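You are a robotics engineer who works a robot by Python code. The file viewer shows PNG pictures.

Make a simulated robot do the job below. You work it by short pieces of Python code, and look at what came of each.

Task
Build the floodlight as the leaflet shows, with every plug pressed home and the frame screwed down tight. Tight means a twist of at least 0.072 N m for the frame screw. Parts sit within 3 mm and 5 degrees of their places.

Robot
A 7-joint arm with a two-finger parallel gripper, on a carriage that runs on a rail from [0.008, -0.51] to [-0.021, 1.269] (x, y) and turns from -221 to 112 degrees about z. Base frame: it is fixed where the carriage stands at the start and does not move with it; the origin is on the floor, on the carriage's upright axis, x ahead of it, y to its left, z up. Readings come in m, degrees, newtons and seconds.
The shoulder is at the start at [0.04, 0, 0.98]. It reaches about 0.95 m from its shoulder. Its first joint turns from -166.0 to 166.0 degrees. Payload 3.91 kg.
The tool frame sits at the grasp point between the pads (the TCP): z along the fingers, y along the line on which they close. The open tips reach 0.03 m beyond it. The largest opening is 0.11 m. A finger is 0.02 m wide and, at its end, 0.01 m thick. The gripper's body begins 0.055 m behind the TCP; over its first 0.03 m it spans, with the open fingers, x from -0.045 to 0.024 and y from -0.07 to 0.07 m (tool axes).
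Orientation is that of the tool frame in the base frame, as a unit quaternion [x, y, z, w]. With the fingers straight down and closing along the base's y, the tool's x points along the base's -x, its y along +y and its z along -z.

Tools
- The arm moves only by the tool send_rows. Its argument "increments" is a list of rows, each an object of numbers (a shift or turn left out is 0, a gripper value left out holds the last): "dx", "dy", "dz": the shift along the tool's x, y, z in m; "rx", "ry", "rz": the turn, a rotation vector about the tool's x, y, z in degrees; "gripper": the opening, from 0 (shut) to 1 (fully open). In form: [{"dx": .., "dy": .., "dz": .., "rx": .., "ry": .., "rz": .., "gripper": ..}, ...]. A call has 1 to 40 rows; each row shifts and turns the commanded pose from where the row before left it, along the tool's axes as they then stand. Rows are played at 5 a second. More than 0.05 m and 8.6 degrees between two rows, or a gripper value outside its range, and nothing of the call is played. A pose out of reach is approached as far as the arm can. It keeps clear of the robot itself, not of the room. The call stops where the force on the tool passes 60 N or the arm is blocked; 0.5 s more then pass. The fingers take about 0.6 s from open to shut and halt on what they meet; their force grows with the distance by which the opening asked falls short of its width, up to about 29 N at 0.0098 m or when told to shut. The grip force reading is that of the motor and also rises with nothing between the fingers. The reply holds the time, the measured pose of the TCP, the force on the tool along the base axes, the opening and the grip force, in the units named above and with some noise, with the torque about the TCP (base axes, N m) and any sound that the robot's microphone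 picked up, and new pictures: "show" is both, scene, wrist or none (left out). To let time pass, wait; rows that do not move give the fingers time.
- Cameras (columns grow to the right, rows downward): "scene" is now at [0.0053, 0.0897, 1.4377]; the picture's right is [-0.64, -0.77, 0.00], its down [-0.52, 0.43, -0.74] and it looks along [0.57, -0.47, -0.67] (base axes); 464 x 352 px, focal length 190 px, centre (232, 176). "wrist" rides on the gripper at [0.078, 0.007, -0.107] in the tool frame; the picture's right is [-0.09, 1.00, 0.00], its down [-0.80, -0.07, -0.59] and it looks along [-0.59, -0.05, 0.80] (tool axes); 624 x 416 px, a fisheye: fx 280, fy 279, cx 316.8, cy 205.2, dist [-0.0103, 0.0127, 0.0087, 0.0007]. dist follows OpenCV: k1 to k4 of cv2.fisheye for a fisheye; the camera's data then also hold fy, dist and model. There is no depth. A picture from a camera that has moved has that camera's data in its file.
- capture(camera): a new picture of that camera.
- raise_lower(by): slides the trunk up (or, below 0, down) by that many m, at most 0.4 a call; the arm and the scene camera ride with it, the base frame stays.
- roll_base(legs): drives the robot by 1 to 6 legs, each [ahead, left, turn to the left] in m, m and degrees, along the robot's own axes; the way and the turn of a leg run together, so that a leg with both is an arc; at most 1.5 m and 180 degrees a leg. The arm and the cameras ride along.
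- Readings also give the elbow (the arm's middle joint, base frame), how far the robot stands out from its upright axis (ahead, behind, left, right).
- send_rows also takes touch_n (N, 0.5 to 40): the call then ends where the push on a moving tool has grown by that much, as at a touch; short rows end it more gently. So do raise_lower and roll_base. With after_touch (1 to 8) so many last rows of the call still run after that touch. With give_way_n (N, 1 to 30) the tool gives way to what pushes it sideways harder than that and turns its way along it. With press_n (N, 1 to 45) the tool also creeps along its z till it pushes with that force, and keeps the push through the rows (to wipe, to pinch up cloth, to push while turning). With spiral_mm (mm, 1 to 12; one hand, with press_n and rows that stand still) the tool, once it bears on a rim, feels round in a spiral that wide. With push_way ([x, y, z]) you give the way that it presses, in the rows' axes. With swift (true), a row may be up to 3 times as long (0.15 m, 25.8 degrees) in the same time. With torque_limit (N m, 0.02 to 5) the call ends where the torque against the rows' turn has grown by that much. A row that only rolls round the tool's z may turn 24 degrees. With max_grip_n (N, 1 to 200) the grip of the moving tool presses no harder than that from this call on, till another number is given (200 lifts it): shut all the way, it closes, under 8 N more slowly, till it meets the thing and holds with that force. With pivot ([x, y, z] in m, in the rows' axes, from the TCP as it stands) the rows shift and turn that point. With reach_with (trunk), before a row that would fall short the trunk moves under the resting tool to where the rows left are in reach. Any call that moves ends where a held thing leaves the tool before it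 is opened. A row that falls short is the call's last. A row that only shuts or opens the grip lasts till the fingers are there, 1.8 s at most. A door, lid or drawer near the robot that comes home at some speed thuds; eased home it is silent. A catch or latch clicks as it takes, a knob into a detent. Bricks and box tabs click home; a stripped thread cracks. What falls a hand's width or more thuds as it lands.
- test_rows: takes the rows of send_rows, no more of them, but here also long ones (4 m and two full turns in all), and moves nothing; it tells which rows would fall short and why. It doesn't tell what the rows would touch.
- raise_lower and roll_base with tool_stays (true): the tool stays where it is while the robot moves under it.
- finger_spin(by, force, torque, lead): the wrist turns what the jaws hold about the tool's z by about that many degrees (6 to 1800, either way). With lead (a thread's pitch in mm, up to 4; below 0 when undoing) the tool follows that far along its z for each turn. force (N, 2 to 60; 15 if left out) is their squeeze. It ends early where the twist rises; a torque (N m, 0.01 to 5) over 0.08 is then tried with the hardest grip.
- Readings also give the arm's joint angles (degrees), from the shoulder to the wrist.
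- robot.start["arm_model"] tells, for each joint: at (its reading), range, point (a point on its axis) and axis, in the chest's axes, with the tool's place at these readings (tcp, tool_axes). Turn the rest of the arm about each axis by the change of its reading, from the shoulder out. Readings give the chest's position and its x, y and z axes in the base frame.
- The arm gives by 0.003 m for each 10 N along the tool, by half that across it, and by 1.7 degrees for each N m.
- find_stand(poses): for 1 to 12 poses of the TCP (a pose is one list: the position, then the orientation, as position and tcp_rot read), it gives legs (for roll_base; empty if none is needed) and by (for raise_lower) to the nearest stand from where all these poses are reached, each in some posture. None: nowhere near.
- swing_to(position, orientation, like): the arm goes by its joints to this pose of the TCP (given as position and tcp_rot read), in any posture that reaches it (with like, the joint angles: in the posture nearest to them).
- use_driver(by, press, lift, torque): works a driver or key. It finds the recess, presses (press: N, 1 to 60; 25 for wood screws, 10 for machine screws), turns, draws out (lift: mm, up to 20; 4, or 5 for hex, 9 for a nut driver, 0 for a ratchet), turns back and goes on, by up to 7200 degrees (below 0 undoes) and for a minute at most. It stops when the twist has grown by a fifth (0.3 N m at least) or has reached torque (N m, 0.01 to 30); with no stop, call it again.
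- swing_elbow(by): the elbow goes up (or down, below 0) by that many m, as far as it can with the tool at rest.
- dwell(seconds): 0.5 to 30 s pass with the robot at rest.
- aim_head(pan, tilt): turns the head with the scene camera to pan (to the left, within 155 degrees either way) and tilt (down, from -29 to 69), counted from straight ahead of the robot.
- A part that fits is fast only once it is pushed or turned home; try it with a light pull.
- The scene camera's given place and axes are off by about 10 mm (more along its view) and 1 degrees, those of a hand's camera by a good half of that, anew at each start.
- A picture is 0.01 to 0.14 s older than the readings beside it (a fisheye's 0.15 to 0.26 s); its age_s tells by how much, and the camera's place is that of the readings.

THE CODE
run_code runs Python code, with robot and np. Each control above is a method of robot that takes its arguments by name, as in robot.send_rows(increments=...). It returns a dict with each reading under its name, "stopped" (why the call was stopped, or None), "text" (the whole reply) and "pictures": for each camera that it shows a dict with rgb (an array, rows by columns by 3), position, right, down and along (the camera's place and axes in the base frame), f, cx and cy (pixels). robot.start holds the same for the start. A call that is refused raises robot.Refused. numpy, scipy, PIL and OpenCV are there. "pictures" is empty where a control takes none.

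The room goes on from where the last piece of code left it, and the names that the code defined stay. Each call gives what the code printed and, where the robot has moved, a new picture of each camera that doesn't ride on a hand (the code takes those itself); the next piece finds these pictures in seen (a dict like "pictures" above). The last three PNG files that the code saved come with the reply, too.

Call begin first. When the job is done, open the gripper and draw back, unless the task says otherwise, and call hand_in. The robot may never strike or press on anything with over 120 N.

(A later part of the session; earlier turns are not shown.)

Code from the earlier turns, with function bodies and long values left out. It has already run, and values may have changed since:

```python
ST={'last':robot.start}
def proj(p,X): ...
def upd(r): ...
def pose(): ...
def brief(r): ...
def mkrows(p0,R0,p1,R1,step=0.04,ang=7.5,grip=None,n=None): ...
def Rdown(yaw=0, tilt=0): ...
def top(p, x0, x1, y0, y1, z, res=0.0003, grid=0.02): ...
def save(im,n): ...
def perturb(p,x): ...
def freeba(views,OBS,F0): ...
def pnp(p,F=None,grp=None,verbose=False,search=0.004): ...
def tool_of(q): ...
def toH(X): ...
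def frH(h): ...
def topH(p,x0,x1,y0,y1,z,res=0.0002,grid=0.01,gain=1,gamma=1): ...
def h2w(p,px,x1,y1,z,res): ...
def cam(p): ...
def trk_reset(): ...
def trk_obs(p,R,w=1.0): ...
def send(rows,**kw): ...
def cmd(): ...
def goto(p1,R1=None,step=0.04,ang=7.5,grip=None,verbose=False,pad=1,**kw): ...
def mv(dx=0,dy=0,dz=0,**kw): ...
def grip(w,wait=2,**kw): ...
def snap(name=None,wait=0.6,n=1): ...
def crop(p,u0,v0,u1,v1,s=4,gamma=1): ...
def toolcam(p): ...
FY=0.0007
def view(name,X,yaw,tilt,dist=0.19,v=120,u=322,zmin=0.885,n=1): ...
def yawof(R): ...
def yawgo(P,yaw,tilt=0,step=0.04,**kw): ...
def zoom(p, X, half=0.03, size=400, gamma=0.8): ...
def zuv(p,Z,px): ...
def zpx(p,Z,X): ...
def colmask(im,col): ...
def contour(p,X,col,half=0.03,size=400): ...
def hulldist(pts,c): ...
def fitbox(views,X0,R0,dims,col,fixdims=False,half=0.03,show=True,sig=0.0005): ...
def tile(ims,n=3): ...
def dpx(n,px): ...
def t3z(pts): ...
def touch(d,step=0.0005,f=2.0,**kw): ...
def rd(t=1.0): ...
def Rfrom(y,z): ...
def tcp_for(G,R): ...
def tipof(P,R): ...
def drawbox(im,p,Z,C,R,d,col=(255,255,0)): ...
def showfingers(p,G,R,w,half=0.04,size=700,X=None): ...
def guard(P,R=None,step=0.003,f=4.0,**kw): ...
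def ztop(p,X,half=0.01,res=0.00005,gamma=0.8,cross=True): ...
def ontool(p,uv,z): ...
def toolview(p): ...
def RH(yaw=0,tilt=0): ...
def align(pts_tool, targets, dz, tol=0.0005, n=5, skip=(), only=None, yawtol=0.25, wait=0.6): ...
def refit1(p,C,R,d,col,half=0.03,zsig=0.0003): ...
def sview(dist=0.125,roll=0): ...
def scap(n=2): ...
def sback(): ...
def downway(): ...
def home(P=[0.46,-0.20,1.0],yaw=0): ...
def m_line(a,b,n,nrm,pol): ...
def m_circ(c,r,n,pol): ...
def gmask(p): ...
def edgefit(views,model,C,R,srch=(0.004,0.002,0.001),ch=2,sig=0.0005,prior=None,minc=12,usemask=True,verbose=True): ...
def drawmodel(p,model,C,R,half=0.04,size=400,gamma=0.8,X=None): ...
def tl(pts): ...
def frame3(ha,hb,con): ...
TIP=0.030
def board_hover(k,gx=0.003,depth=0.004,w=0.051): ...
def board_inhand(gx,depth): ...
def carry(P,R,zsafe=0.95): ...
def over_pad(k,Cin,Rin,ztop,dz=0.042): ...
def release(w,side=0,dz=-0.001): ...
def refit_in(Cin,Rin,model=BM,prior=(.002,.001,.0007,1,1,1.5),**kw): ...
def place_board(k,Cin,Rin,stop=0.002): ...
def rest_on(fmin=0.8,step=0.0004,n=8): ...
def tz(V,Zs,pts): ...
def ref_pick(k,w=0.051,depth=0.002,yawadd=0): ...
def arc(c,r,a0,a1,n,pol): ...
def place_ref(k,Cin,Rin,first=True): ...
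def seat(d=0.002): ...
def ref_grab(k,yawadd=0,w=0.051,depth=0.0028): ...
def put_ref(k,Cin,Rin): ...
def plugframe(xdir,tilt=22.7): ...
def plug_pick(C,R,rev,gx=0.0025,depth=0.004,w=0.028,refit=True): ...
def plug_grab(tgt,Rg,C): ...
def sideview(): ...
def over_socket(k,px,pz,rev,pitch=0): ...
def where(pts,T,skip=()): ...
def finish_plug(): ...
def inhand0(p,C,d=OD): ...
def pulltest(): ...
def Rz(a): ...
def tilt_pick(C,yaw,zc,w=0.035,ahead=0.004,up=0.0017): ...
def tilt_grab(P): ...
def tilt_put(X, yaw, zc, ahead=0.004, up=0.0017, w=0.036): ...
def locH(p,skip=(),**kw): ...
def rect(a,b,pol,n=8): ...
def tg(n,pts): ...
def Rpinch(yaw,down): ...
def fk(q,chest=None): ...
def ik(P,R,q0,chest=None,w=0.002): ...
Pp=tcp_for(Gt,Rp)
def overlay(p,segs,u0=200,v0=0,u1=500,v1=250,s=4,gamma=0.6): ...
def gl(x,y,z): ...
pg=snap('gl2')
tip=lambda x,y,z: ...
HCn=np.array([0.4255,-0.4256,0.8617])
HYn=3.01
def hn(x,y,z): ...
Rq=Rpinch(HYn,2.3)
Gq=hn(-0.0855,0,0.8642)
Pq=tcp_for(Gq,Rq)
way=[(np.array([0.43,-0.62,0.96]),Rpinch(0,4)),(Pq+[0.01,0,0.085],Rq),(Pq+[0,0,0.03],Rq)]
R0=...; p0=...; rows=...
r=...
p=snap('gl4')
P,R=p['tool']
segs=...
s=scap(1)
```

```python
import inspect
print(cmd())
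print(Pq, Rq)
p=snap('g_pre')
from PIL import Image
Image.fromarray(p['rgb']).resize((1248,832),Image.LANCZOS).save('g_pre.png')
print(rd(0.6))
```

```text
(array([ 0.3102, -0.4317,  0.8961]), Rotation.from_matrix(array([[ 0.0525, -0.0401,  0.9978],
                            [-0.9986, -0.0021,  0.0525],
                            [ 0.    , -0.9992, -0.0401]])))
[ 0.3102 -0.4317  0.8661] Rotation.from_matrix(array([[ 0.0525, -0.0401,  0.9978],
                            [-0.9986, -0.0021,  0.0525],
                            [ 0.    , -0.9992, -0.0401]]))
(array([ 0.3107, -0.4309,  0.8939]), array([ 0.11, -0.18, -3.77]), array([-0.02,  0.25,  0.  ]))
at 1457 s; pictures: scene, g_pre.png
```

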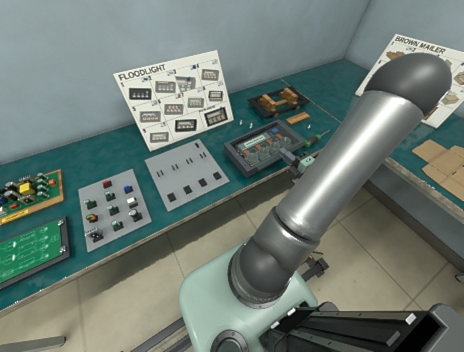

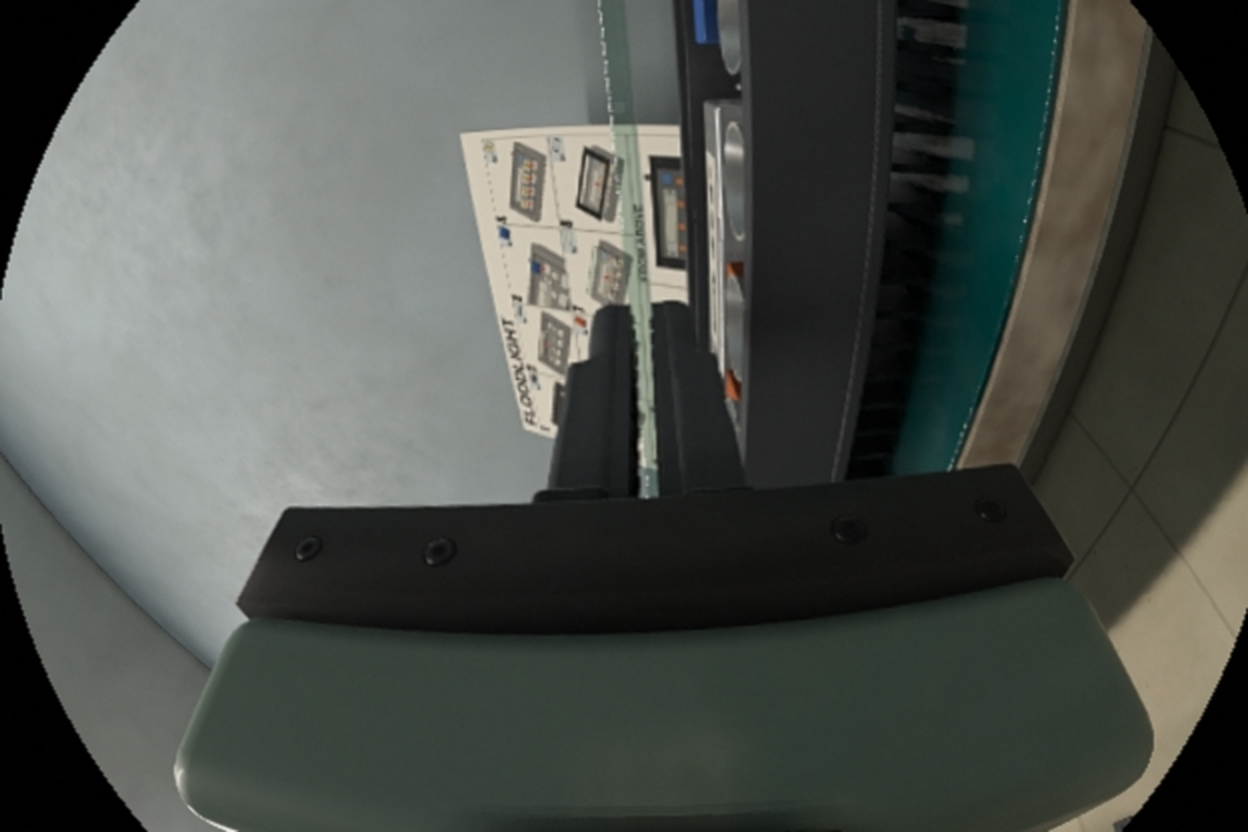

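```python
P,R=cmd()
r=guard(P+np.array([-0.0006,-0.0003,-0.018]),R,step=0.003,f=3.0)
print(brief(r) if r is not None else None)
print(rd(0.6), cmd()[0])
p=snap('g_low')
Image.fromarray(p['rgb']).resize((1248,832),Image.LANCZOS).save('g_low.png')
print(p['tool'])
```

```text
t 1458.6 pos [0.3096, -0.4331, 0.8772] q [0.525, -0.494, 0.479, -0.501] F [0.4, -0.1, -3.9] M [-0.01, 0.22, -0.03] w 0.0037 gf 29.1 stop: None
  >> joints allow a turn about the tool's z of: [260.0, -80.0]
None
(array([ 0.3097, -0.433 ,  0.8771]), array([-0.11,  0.21, -3.69]), array([-0.03,  0.23,  0.01])) [ 0.3099 -0.4319  0.8777]
(array([ 0.3097, -0.4323,  0.8773]), Rotation.from_matrix(array([[ 0.0532, -0.0386,  0.9978],
                            [-0.9986, -0.0054,  0.053 ],
                            [ 0.0033, -0.9992, -0.0388]])))
at 1460 s; pictures: scene, g_low.png
```

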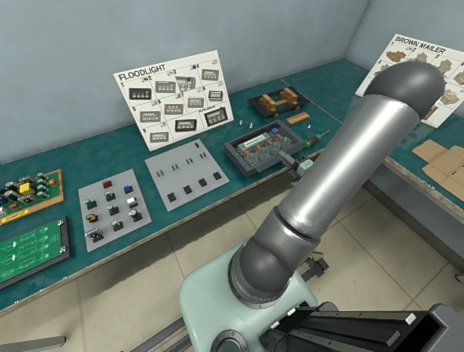

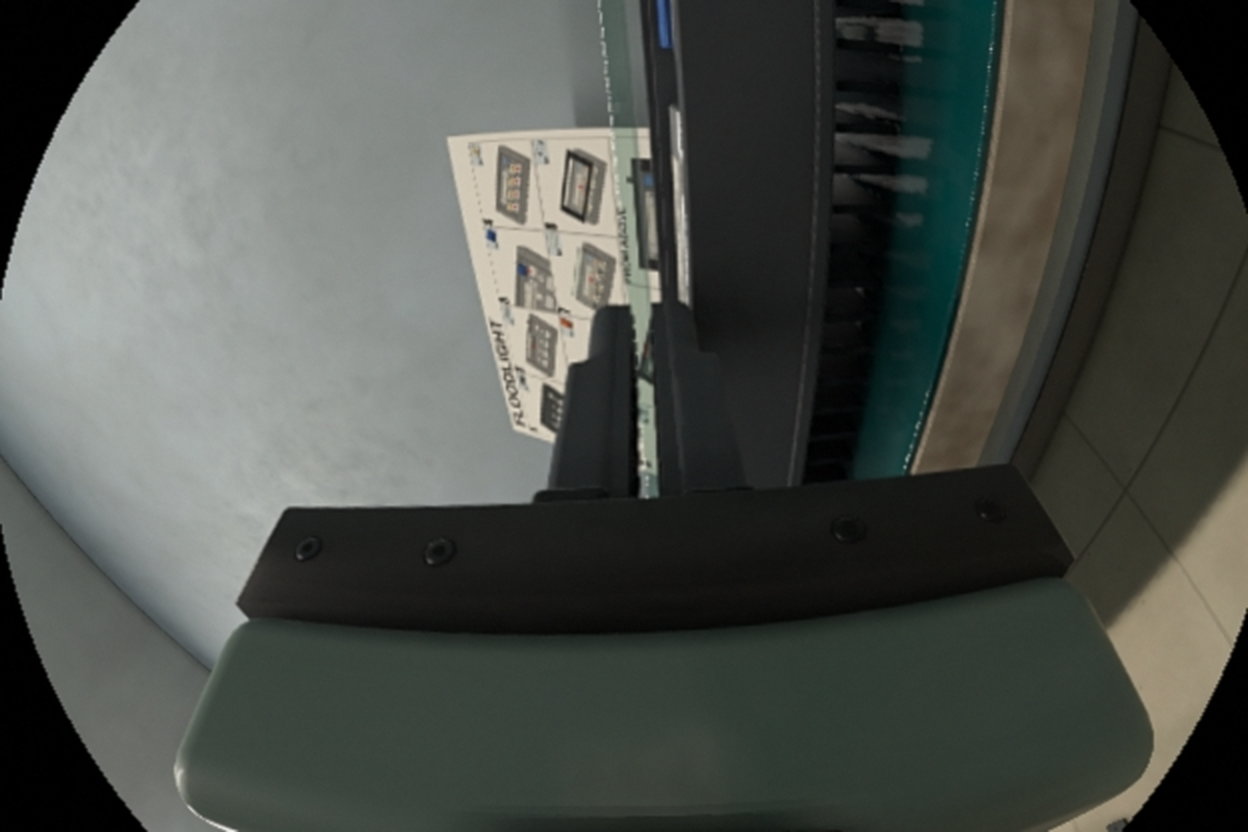

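```python
P,R=cmd()
goto(P+np.array([0.0002,0.0005,-0.005]),R,step=0.002,touch_n=3.0)
a=rd(0.6); print(a,cmd()[0])
for i in range(8):
    P,R=cmd()
    r=goto(P+np.array([0,0,-0.001]),R,step=0.001)
    a=rd(0.6); print(i,a,cmd()[0])
    if a[1][2]>-1.8 or a[2][1]<0.1: break
p=snap('g_low2')
Image.fromarray(p['rgb']).resize((1248,832),Image.LANCZOS).save('g_low.png')
print(p['tool'])
```

```text
(array([ 0.3098, -0.4313,  0.871 ]), array([ 0.26, -0.25, -3.54]), array([-0.02,  0.29,  0.  ])) [ 0.3101 -0.4314  0.8727]
0 (array([ 0.3103, -0.4321,  0.8712]), array([ 0.19,  0.13, -3.78]), array([-0.01,  0.23,  0.  ])) [ 0.3101 -0.4314  0.8717]
1 (array([ 0.3101, -0.4316,  0.8694]), array([ 0.27, -0.14, -3.03]), array([0.06, 0.17, 0.02])) [ 0.3101 -0.4314  0.8707]
2 (array([ 0.3102, -0.4316,  0.8698]), array([-0.01, -0.08, -3.03]), array([ 0.05,  0.2 , -0.03])) [ 0.3101 -0.4314  0.8697]
3 (array([ 0.3093, -0.4318,  0.8689]), array([ 0.14, -0.25, -1.92]), array([ 0.21,  0.01, -0.05])) [ 0.31   -0.4315  0.8688]
(array([ 0.3093, -0.4319,  0.8686]), Rotation.from_matrix(array([[ 0.0533, -0.0375,  0.9979],
                            [-0.9986, -0.0003,  0.0533],
                            [-0.0017, -0.9993, -0.0374]])))
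at 1466 s; pictures: scene, g_low.png
```

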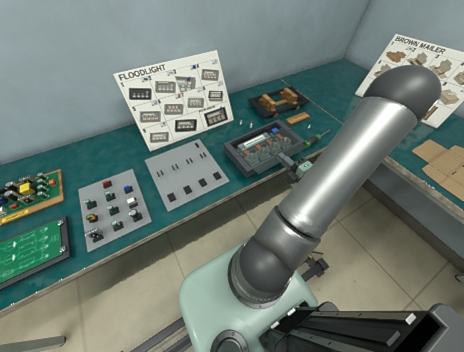

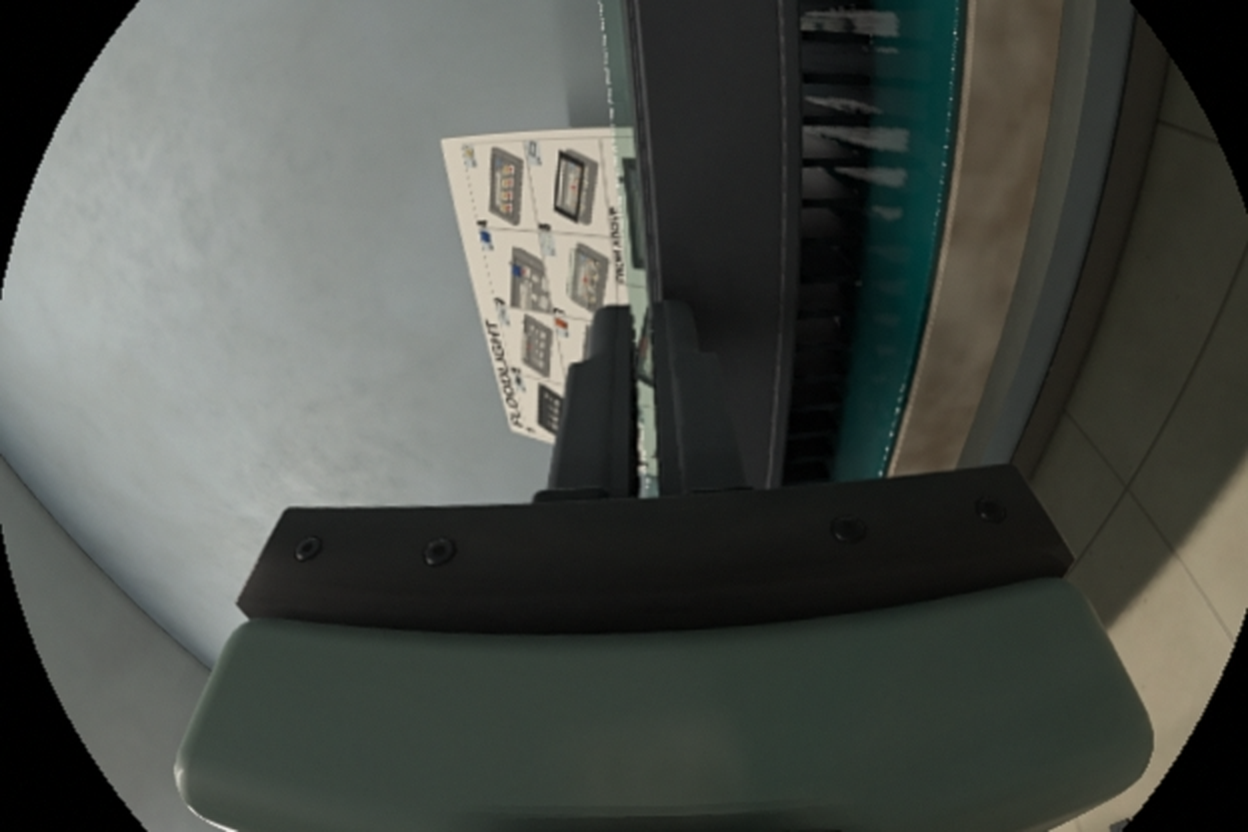

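```python
F0=np.array([0.1,0,-3.68]); M0=np.array([-0.02,0.245,0.0])
def feel(tag=''):
    a=rd(0.8); dF=a[1]-F0; dM=a[2]-M0
    s=''
    if dF[2]>0.6: s=' contact at x %.0f y %.0f mm'%(-dM[1]/dF[2]*1e3,dM[0]/dF[2]*1e3)
    print(tag,a[0],'dF',dF.round(2),'dM',dM.round(2),s,'cmd',cmd()[0])
    return a[0],dF,dM
P,R=cmd()
goto(P+np.array([0,0,0.003]),R,step=0.002)
P,R=cmd()
goto(P+np.array([0,-0.0013,0]),R,step=0.002)
feel()
for i in range(7):
    P,R=cmd()
    r=goto(P+np.array([0,0,-0.001]),R,step=0.001)
    a,dF,dM=feel(i)
    if dF[2]>1.3: break
```

```text
[ 0.3088 -0.4323  0.87  ] dF [-0.04 -0.09  0.14] dM [ 0.    0.03 -0.02]  cmd [ 0.3095 -0.4328  0.8716]
0 [ 0.3086 -0.4322  0.8695] dF [-0.32  0.03  0.21] dM [ 0.   -0.01 -0.01]  cmd [ 0.3095 -0.4328  0.8706]
1 [ 0.3084 -0.4322  0.8684] dF [ 0.28 -0.06 -0.07] dM [-0.04 -0.01  0.  ]  cmd [ 0.3095 -0.4328  0.8696]
2 [ 0.3086 -0.4324  0.8682] dF [-0.45 -0.06  0.25] dM [ 0.02 -0.01  0.  ]  cmd [ 0.3095 -0.4328  0.8686]
3 [ 0.3088 -0.4319  0.8662] dF [-0.12 -0.18  0.06] dM [-0.01  0.04  0.02]  cmd [ 0.3095 -0.4328  0.8676]
4 [ 0.3082 -0.4319  0.8652] dF [ 0.31 -0.6   2.06] dM [ 0.01 -0.08 -0.06]  contact at x 41 y 5 mm cmd [ 0.3094 -0.4327  0.8664]
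at 1476 s; pictures: scene
```

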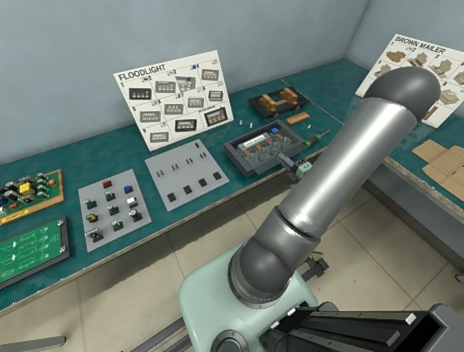

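```python
r=grip(0.013); print(brief(r) if r is not None else '')
print(rd(0.6))
p=snap('g_rel')
P,R=cmd()
zt=R.apply([0,0,1.0])
r=guard(P-zt*0.045,R,step=0.004,f=3.0)
print(rd(0.6))
p2=snap('g_rel2')
save(tile([Image.fromarray(p['rgb']),Image.fromarray(p2['rgb'])]),'g_rel.png') if False else None
Image.fromarray(np.hstack([p['rgb'],p2['rgb']])).resize((1872,624),Image.LANCZOS).save('g_rel.png')
```

```text
t 1476.5 pos [0.3082, -0.4319, 0.8652] q [0.522, -0.495, 0.478, -0.504] F [-0.2, 0.1, -1.0] M [-0.02, -0.02, 0.0] w 0.0127 gf 0.1 stop: None
  >> mean force: [-0.08, -0.07, -0.2]
  >> joints allow a turn about the tool's z of: [260.0, -80.0]
None
(array([ 0.3082, -0.4319,  0.8651]), array([ 0.02,  0.24, -0.21]), array([0.02, 0.01, 0.01]))
(array([ 0.2649, -0.4343,  0.8686]), array([-0.33, -0.06,  0.11]), array([-0.02,  0.  , -0.02]))
at 1482 s; pictures: scene, g_rel.png
```

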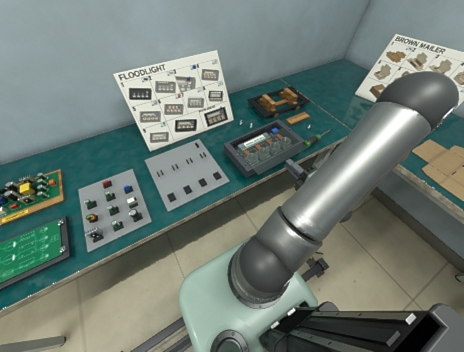

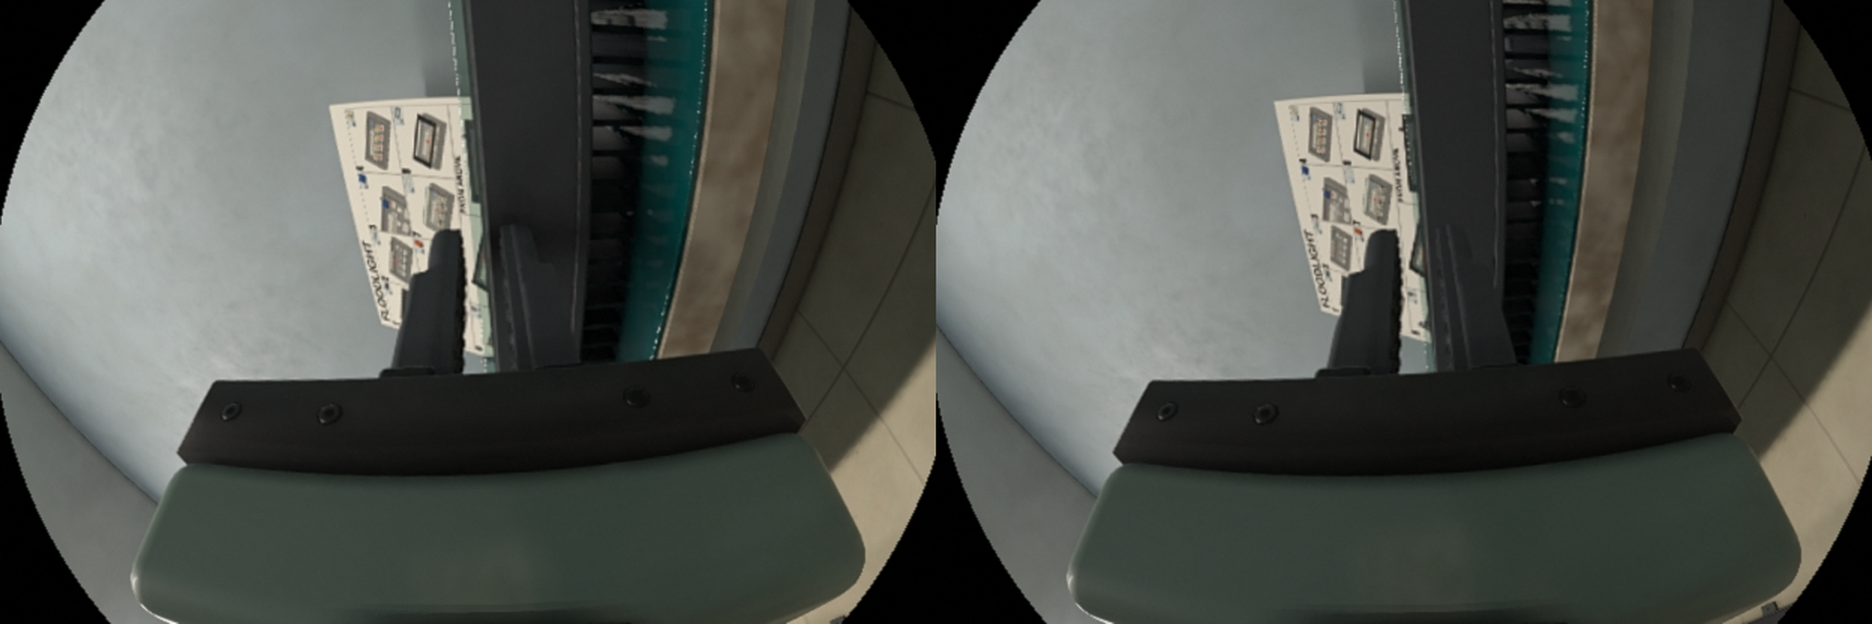

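```python
P,R=cmd()
r=guard(P+np.array([-0.005,0,0.03]),R,step=0.004,f=3.0)
P,R=cmd()
r=goto(P+np.array([0,0,0.17]),R,step=0.03,verbose=True)
print(pose())
print(r['joints'] if 'joints' in r else r.keys())
print(r['text'][-900:])
```

```text
t 1485.5 pos [0.259, -0.4342, 1.0685] q [0.522, -0.495, 0.477, -0.504] F [0.3, 1.1, -0.1] M [-0.01, -0.02, 0.01] w 0.0127 gf 0.0 stop: None
  >> joints allow a turn about the tool's z of: [220.0, -110.0]
(array([ 0.259 , -0.4342,  1.0685]), Rotation.from_matrix(array([[ 0.054 , -0.036 ,  0.9979],
                            [-0.9985, -0.001 ,  0.054 ],
                            [-0.001 , -0.9994, -0.036 ]])))
dict_keys(['stopped', 'text', 'time', 'position', 'tcp_rot', 'ft_force', 'moment', 'grip_width', 'finger_force', 'joint angles', 'elbow', "joints allow a turn about the tool's z of", 'trunk travel left (down, up)', 'robot x, y, heading', 'stands out', 'chest position', 'chest axes', 'head pan, tilt', 'pictures'])
time: 1485.5
position: [0.259, -0.4342, 1.0685]
tcp_rot: [0.522, -0.495, 0.477, -0.504]
ft_force: [0.3, 1.1, -0.1]
moment: [-0.01, -0.02, 0.01]
grip_width: 0.0127
finger_force: 0.0
joint angles: [75.5, 6.6, -13.1, 140.0, -91.2, -90.1, -56.5]
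elbow: [0.0551, -0.2106, 1.3547]
joints allow a turn about the tool's z of: [220.0, -110.0]
trunk travel left (down, up): [-0.425, 0.165]
robot x, y, heading: [0.0006, -0.1325, 0.4]
stands out: [0.286, 0.209, 1.614, 0.587]
chest position: [0.0024, -0.1334, 0.9808]
chest axes: [[1.0, 0.0079, 0.0], [-0.0079, 1.0, -0.0001], [0.0, 0.0001, 1.0]]
head pan, tilt: [-30.1, 54.9]
at 1485 s; pictures: scene
```

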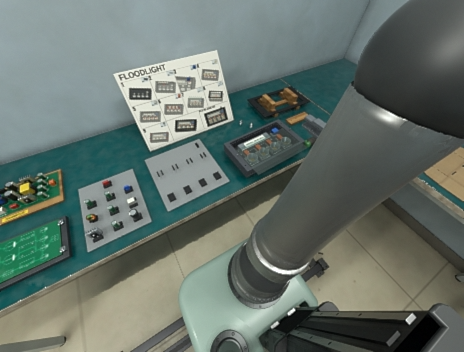

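```python
r=home([0.40,-0.425,1.07],3.0)
print(pose(), cmd())
r=grip(0.07)
p=view('gl_a',hn(-0.03,0,0.862),HYn,0,0.22) if False else None
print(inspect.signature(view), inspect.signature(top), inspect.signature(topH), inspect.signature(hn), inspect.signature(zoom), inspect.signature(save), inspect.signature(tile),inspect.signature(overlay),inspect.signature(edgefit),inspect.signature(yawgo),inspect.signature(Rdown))
p=snap('gl_a')
Image.fromarray(p['rgb']).resize((1248,832),Image.LANCZOS).save('g_a.png')
```

```text
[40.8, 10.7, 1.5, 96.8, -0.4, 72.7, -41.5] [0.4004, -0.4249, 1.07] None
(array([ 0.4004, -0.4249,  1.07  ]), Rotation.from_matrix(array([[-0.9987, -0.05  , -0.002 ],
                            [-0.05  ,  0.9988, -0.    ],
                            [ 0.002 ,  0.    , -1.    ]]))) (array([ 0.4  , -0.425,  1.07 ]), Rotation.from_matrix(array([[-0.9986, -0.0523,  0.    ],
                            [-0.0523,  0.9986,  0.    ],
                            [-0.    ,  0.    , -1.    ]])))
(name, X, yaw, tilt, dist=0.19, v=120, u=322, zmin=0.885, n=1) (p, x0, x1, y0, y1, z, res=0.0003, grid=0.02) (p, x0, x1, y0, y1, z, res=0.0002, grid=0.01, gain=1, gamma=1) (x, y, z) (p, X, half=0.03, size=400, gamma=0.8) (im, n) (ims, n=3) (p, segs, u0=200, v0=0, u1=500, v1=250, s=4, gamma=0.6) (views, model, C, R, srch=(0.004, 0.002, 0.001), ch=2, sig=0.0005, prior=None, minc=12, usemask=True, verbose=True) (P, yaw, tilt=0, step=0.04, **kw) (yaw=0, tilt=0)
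at 1491 s; pictures: scene, g_a.png
```

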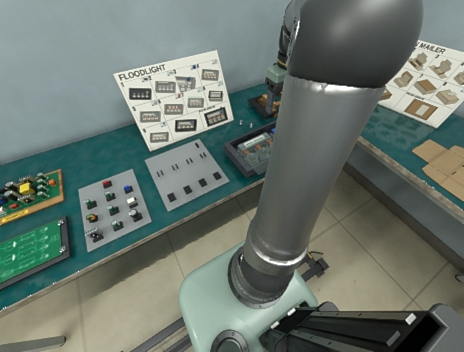

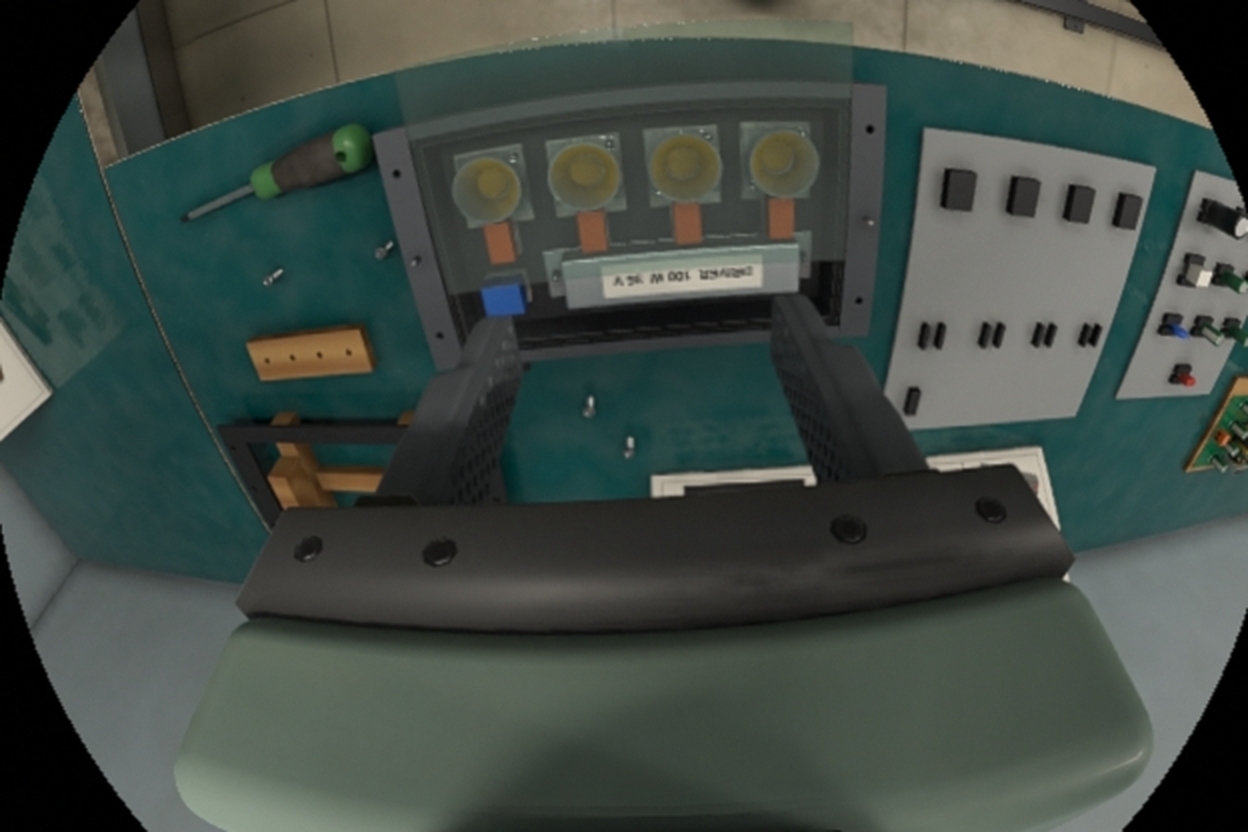

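```python
yawgo(hn(-0.0,0.10,0.95),HYn); pa=snap('gl_L')
yawgo(hn(-0.0,-0.10,0.95),HYn); pb=snap('gl_R')
def toph(p,x0,x1,y0,y1,z,res=0.0002,gamma=0.7,grid=0.01):
    # ortho view in current housing coords; z may be function of x
    import cv2
    xs=np.arange(x1,x0,-res); ys=np.arange(y1,y0,-res)
    Xg,Yg=np.meshgrid(xs,ys,indexing='ij')
    Zg=z(Xg) if callable(z) else np.full_like(Xg,z)
    c,s=np.cos(np.radians(HYn)),np.sin(np.radians(HYn))
    W=np.stack([HCn[0]+c*Xg-s*Yg,HCn[1]+s*Xg+c*Yg,Zg],-1).reshape(-1,3)
    uv=np.asarray(proj(p,W)).reshape(Xg.shape+(2,)).astype(np.float32)
    im=cv2.remap(p['rgb'],uv[...,0],uv[...,1],cv2.INTER_CUBIC)
    im=(255*(im/255.)**gamma).astype(np.uint8)
    from PIL import ImageDraw
    I=Image.fromarray(im); d=ImageDraw.Draw(I)
    if grid:
        for x in np.arange(np.ceil(x0/grid)*grid,x1,grid):
            r=(x1-x)/res; d.line([(0,r),(8,r)],fill=(255,255,0)); d.text((10,r-5),'%.0f'%(x*1e3),fill=(255,255,0))
        for y in np.arange(np.ceil(y0/grid)*grid,y1,grid):
            cc=(y1-y)/res; d.line([(cc,0),(cc,8)],fill=(255,255,0)); d.text((cc-8,10),'%.0f'%(y*1e3),fill=(255,255,0))
    return I
A=toph(pa,-0.125,0.09,0.09,0.155,0.8625); B=toph(pb,-0.125,0.09,-0.155,-0.09,0.8625)
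Image.fromarray(np.hstack([np.array(A),np.array(B)])).save('g_a.png')
Image.fromarray(np.hstack([pa['rgb'],pb['rgb']])).resize((1872,624),Image.LANCZOS).save('g_b.png')
```

```text
at 1496 s; pictures: scene, g_a.png, g_b.png
```

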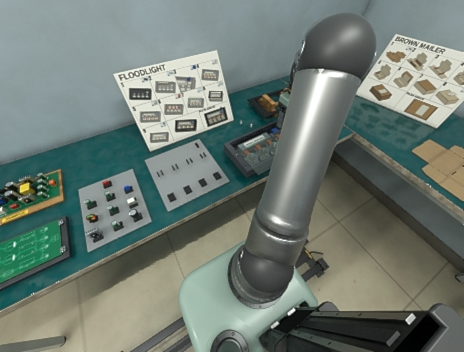

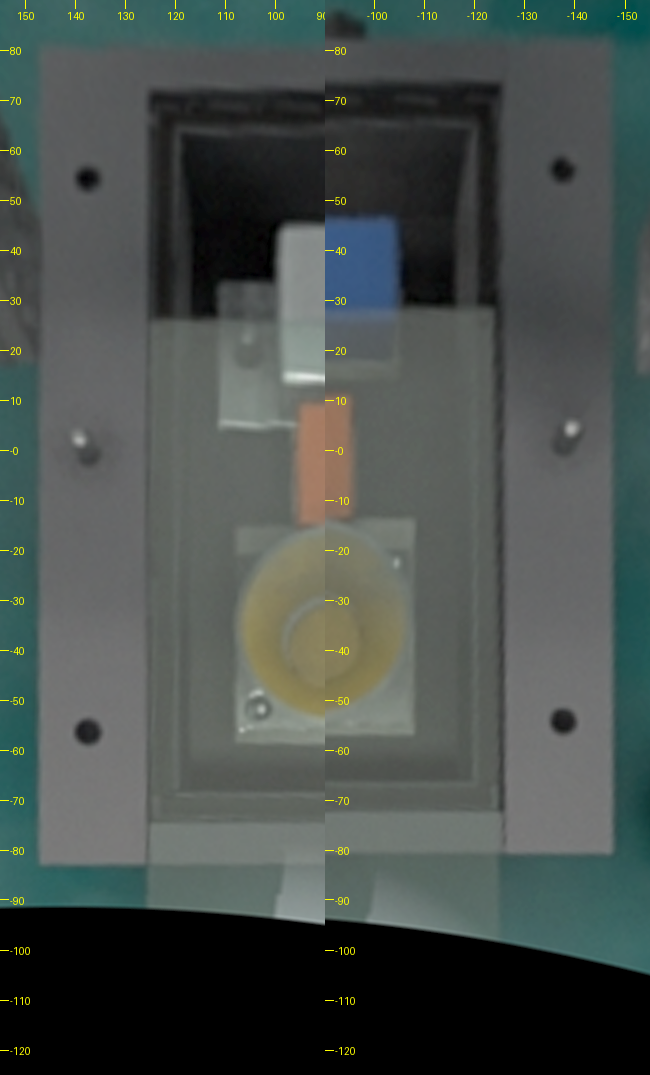

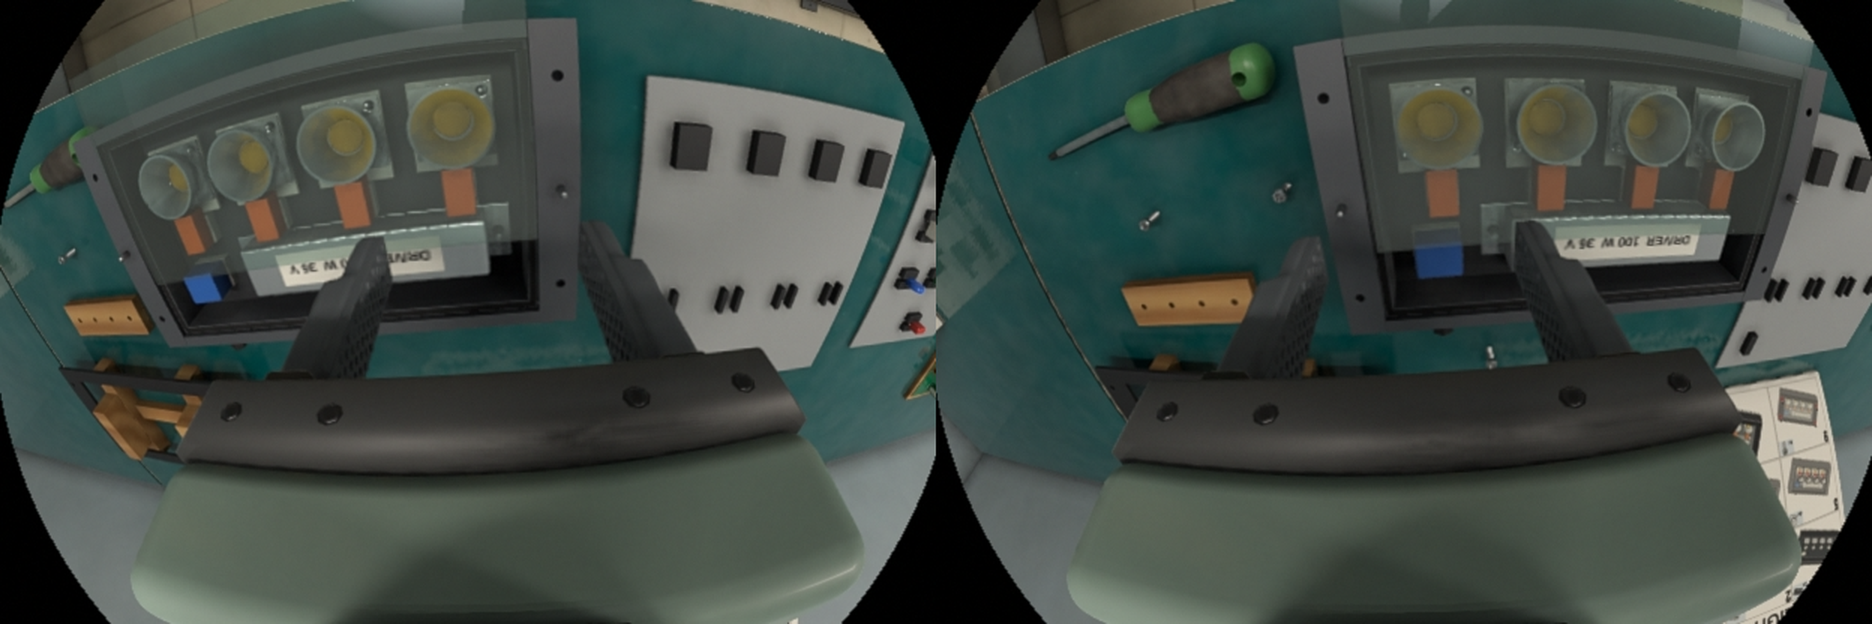

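```python
yawgo(hn(-0.138,0.0,0.95),HYn,grip=0.08/0.11)
p=snap('gl_c')
r=guard(hn(-0.138,0.0,0.8935),Rdown(HYn),step=0.004,f=3.0)
print(rd(0.5))
p2=snap('gl_d')
A=toph(p,-0.135,-0.05,-0.15,0.15,0.8670,res=0.0003)
A.save('g_a.png')
Image.fromarray(np.hstack([p['rgb'],p2['rgb']])).resize((1872,624),Image.LANCZOS).save('g_b.png')
```

```text
(array([ 0.2887, -0.4338,  0.8928]), array([-0.49, -0.12, -0.25]), array([ 0.02,  0.01, -0.03]))
at 1502 s; pictures: scene, g_a.png, g_b.png
```

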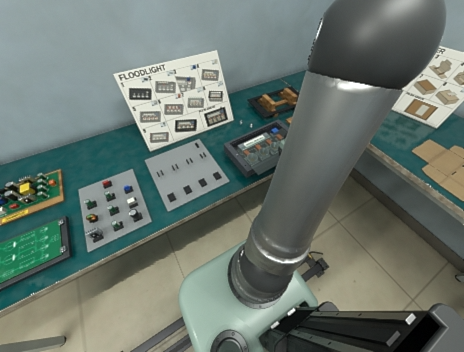

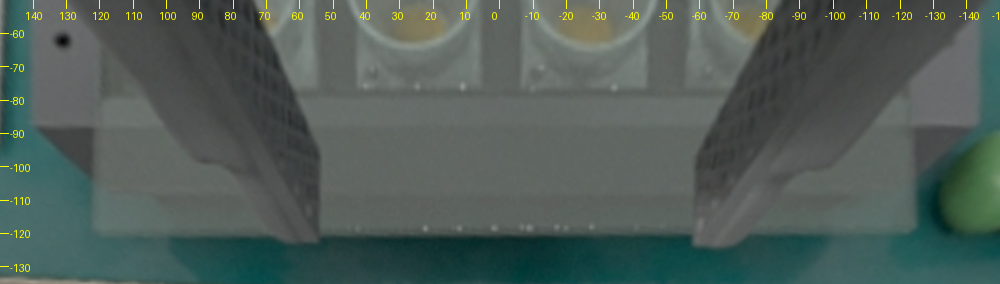

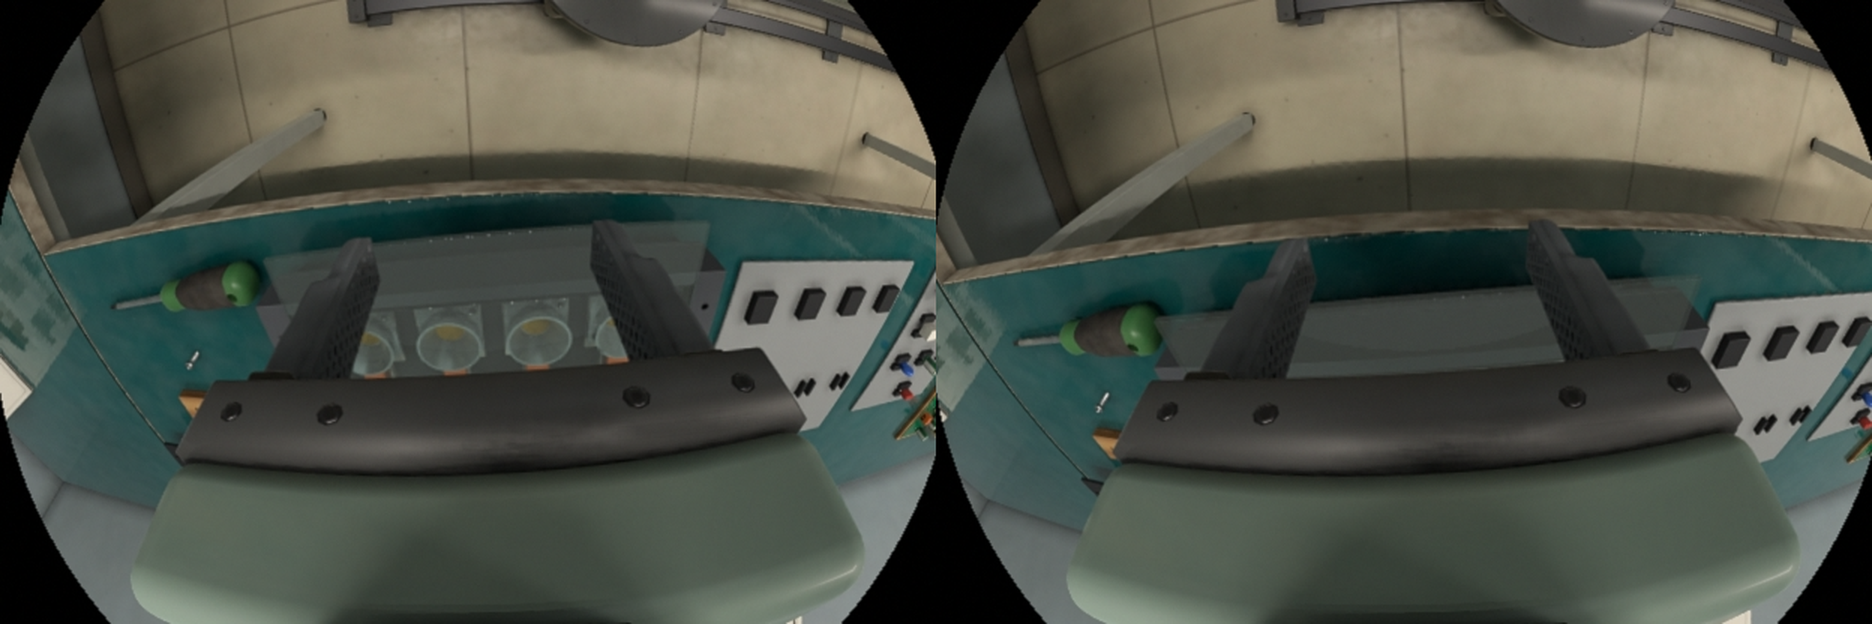

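```python
Rg=Rdown(HYn)
for x in (-0.126,-0.116,-0.106):
    r=goto(hn(x,0.0,0.8933),Rg,step=0.002,touch_n=6.0)
    print(x,r['stopped'],r['position'],r['ft_force'],r['moment'])
    if r['stopped']: break
p2=snap('gl_d')
Image.fromarray(p2['rgb']).resize((1248,832),Image.LANCZOS).save('g_b.png')
```

```text
-0.126 None [0.2997, -0.4322, 0.8938] [0.7, -0.2, -0.2] [0.01, 0.07, 0.01]
-0.116 None [0.3095, -0.4292, 0.8939] [-0.2, -0.8, 1.0] [0.0, 0.03, -0.04]
-0.106 None [0.3197, -0.4308, 0.892] [-1.2, -0.1, 0.0] [-0.01, 0.05, 0.05]
at 1507 s; pictures: scene, g_b.png
```

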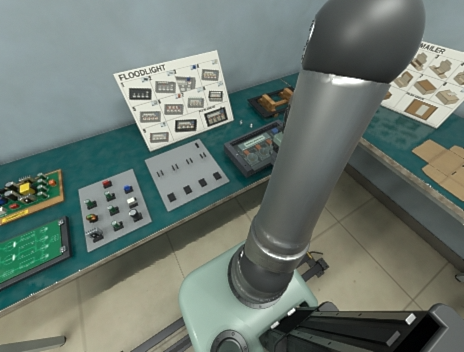

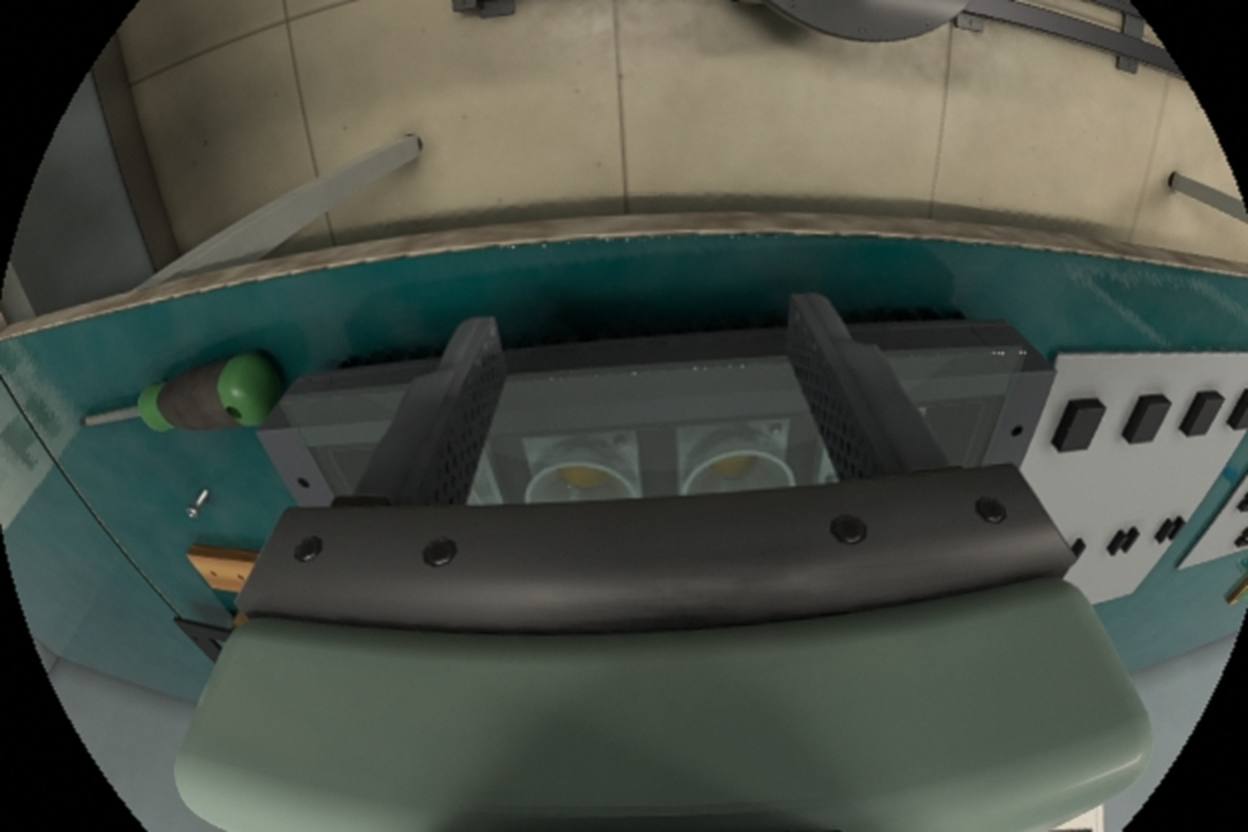

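```python
for x in (-0.100,-0.094,-0.089,-0.086,-0.084,-0.082):
    r=goto(hn(x,0.0,0.8938),Rg,step=0.0015,touch_n=4.0)
    a=rd(0.5)
    print(x,r['stopped'],a,[l for l in r['text'].split('\n') if 'sound' in l.lower() or 'heard' in l.lower()])
    if r['stopped']: break
p2=snap('gl_d')
Image.fromarray(p2['rgb']).resize((1248,832),Image.LANCZOS).save('g_b.png')
```

```text
-0.1 None (array([ 0.3265, -0.4319,  0.8935]), array([-0.35, -0.03, -0.04]), array([0.01, 0.  , 0.02])) []
-0.094 None (array([ 0.3307, -0.4302,  0.8943]), array([-0.62,  0.15, -0.2 ]), array([-0.01,  0.  , -0.02])) []
-0.089 None (array([ 0.3376, -0.4295,  0.8944]), array([-1.24,  0.23, -0.15]), array([0.  , 0.06, 0.04])) []
-0.086 None (array([ 0.3397, -0.4292,  0.8942]), array([-0.27, -0.12, -0.03]), array([0.03, 0.03, 0.  ])) []
-0.084 None (array([ 0.3416, -0.4298,  0.8942]), array([-0.76,  0.06, -0.03]), array([0.  , 0.  , 0.03])) []
-0.082 None (array([ 0.3448, -0.4301,  0.8949]), array([-0.05,  0.03,  0.09]), array([0.  , 0.01, 0.  ])) []
at 1517 s; pictures: scene, g_b.png
```

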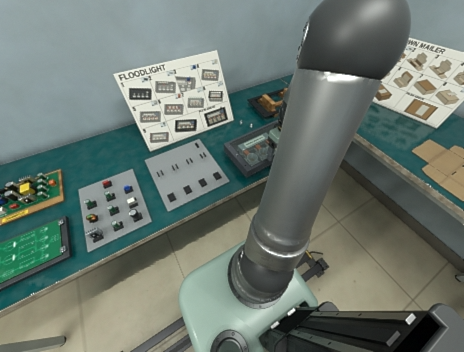

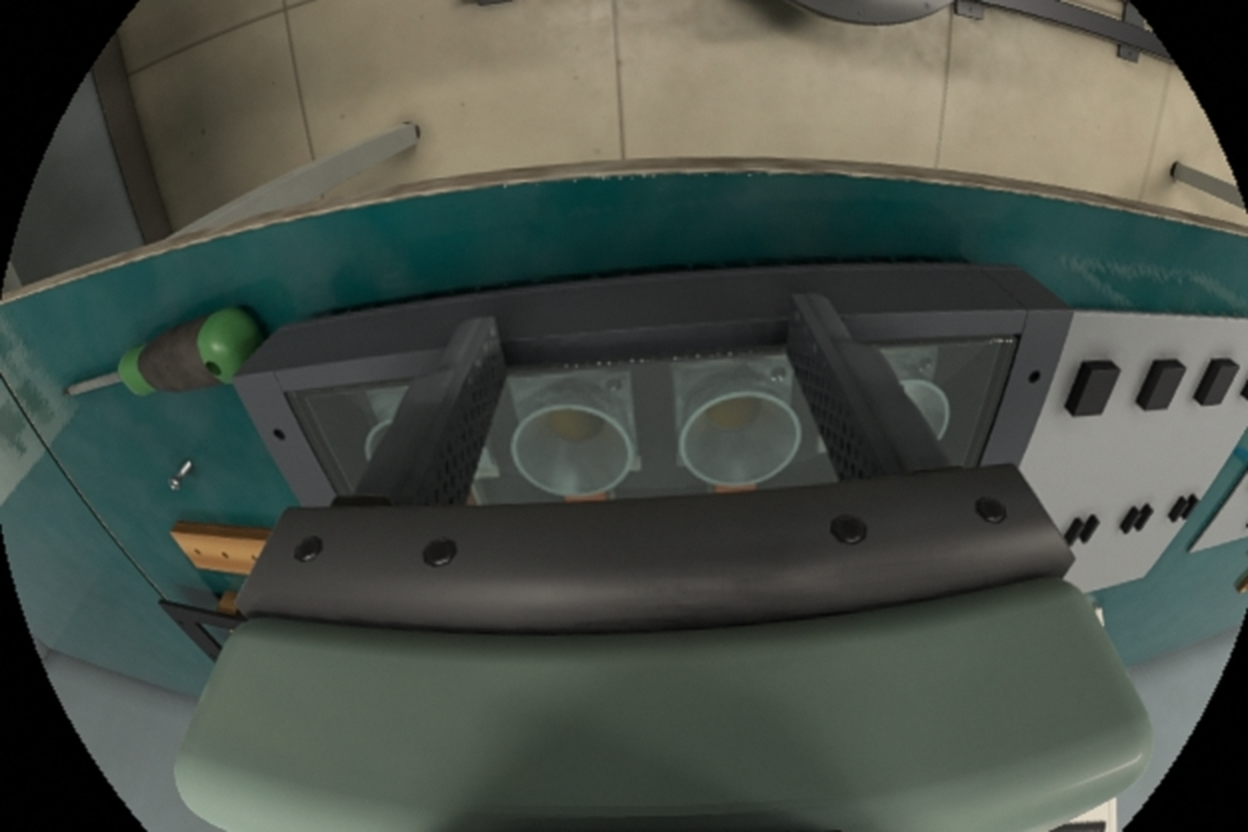

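```python
P,R=cmd()
goto(P+np.array([-0.002,0,0.056]),R,step=0.02)
yawgo(hn(0.01,0.115,0.95),HYn); pa=snap('gl_L2')
yawgo(hn(0.01,-0.125,0.95),HYn); pb=snap('gl_R2')
A=toph(pa,-0.09,0.09,0.07,0.155,0.8617); B=toph(pb,-0.09,0.09,-0.155,-0.07,0.8617)
Image.fromarray(np.hstack([np.array(A),np.array(B)])).save('g_a.png')
Image.fromarray(np.hstack([pa['rgb'],pb['rgb']])).resize((1872,624),Image.LANCZOS).save('g_b.png')
```

```text
at 1523 s; pictures: scene, g_a.png, g_b.png
```

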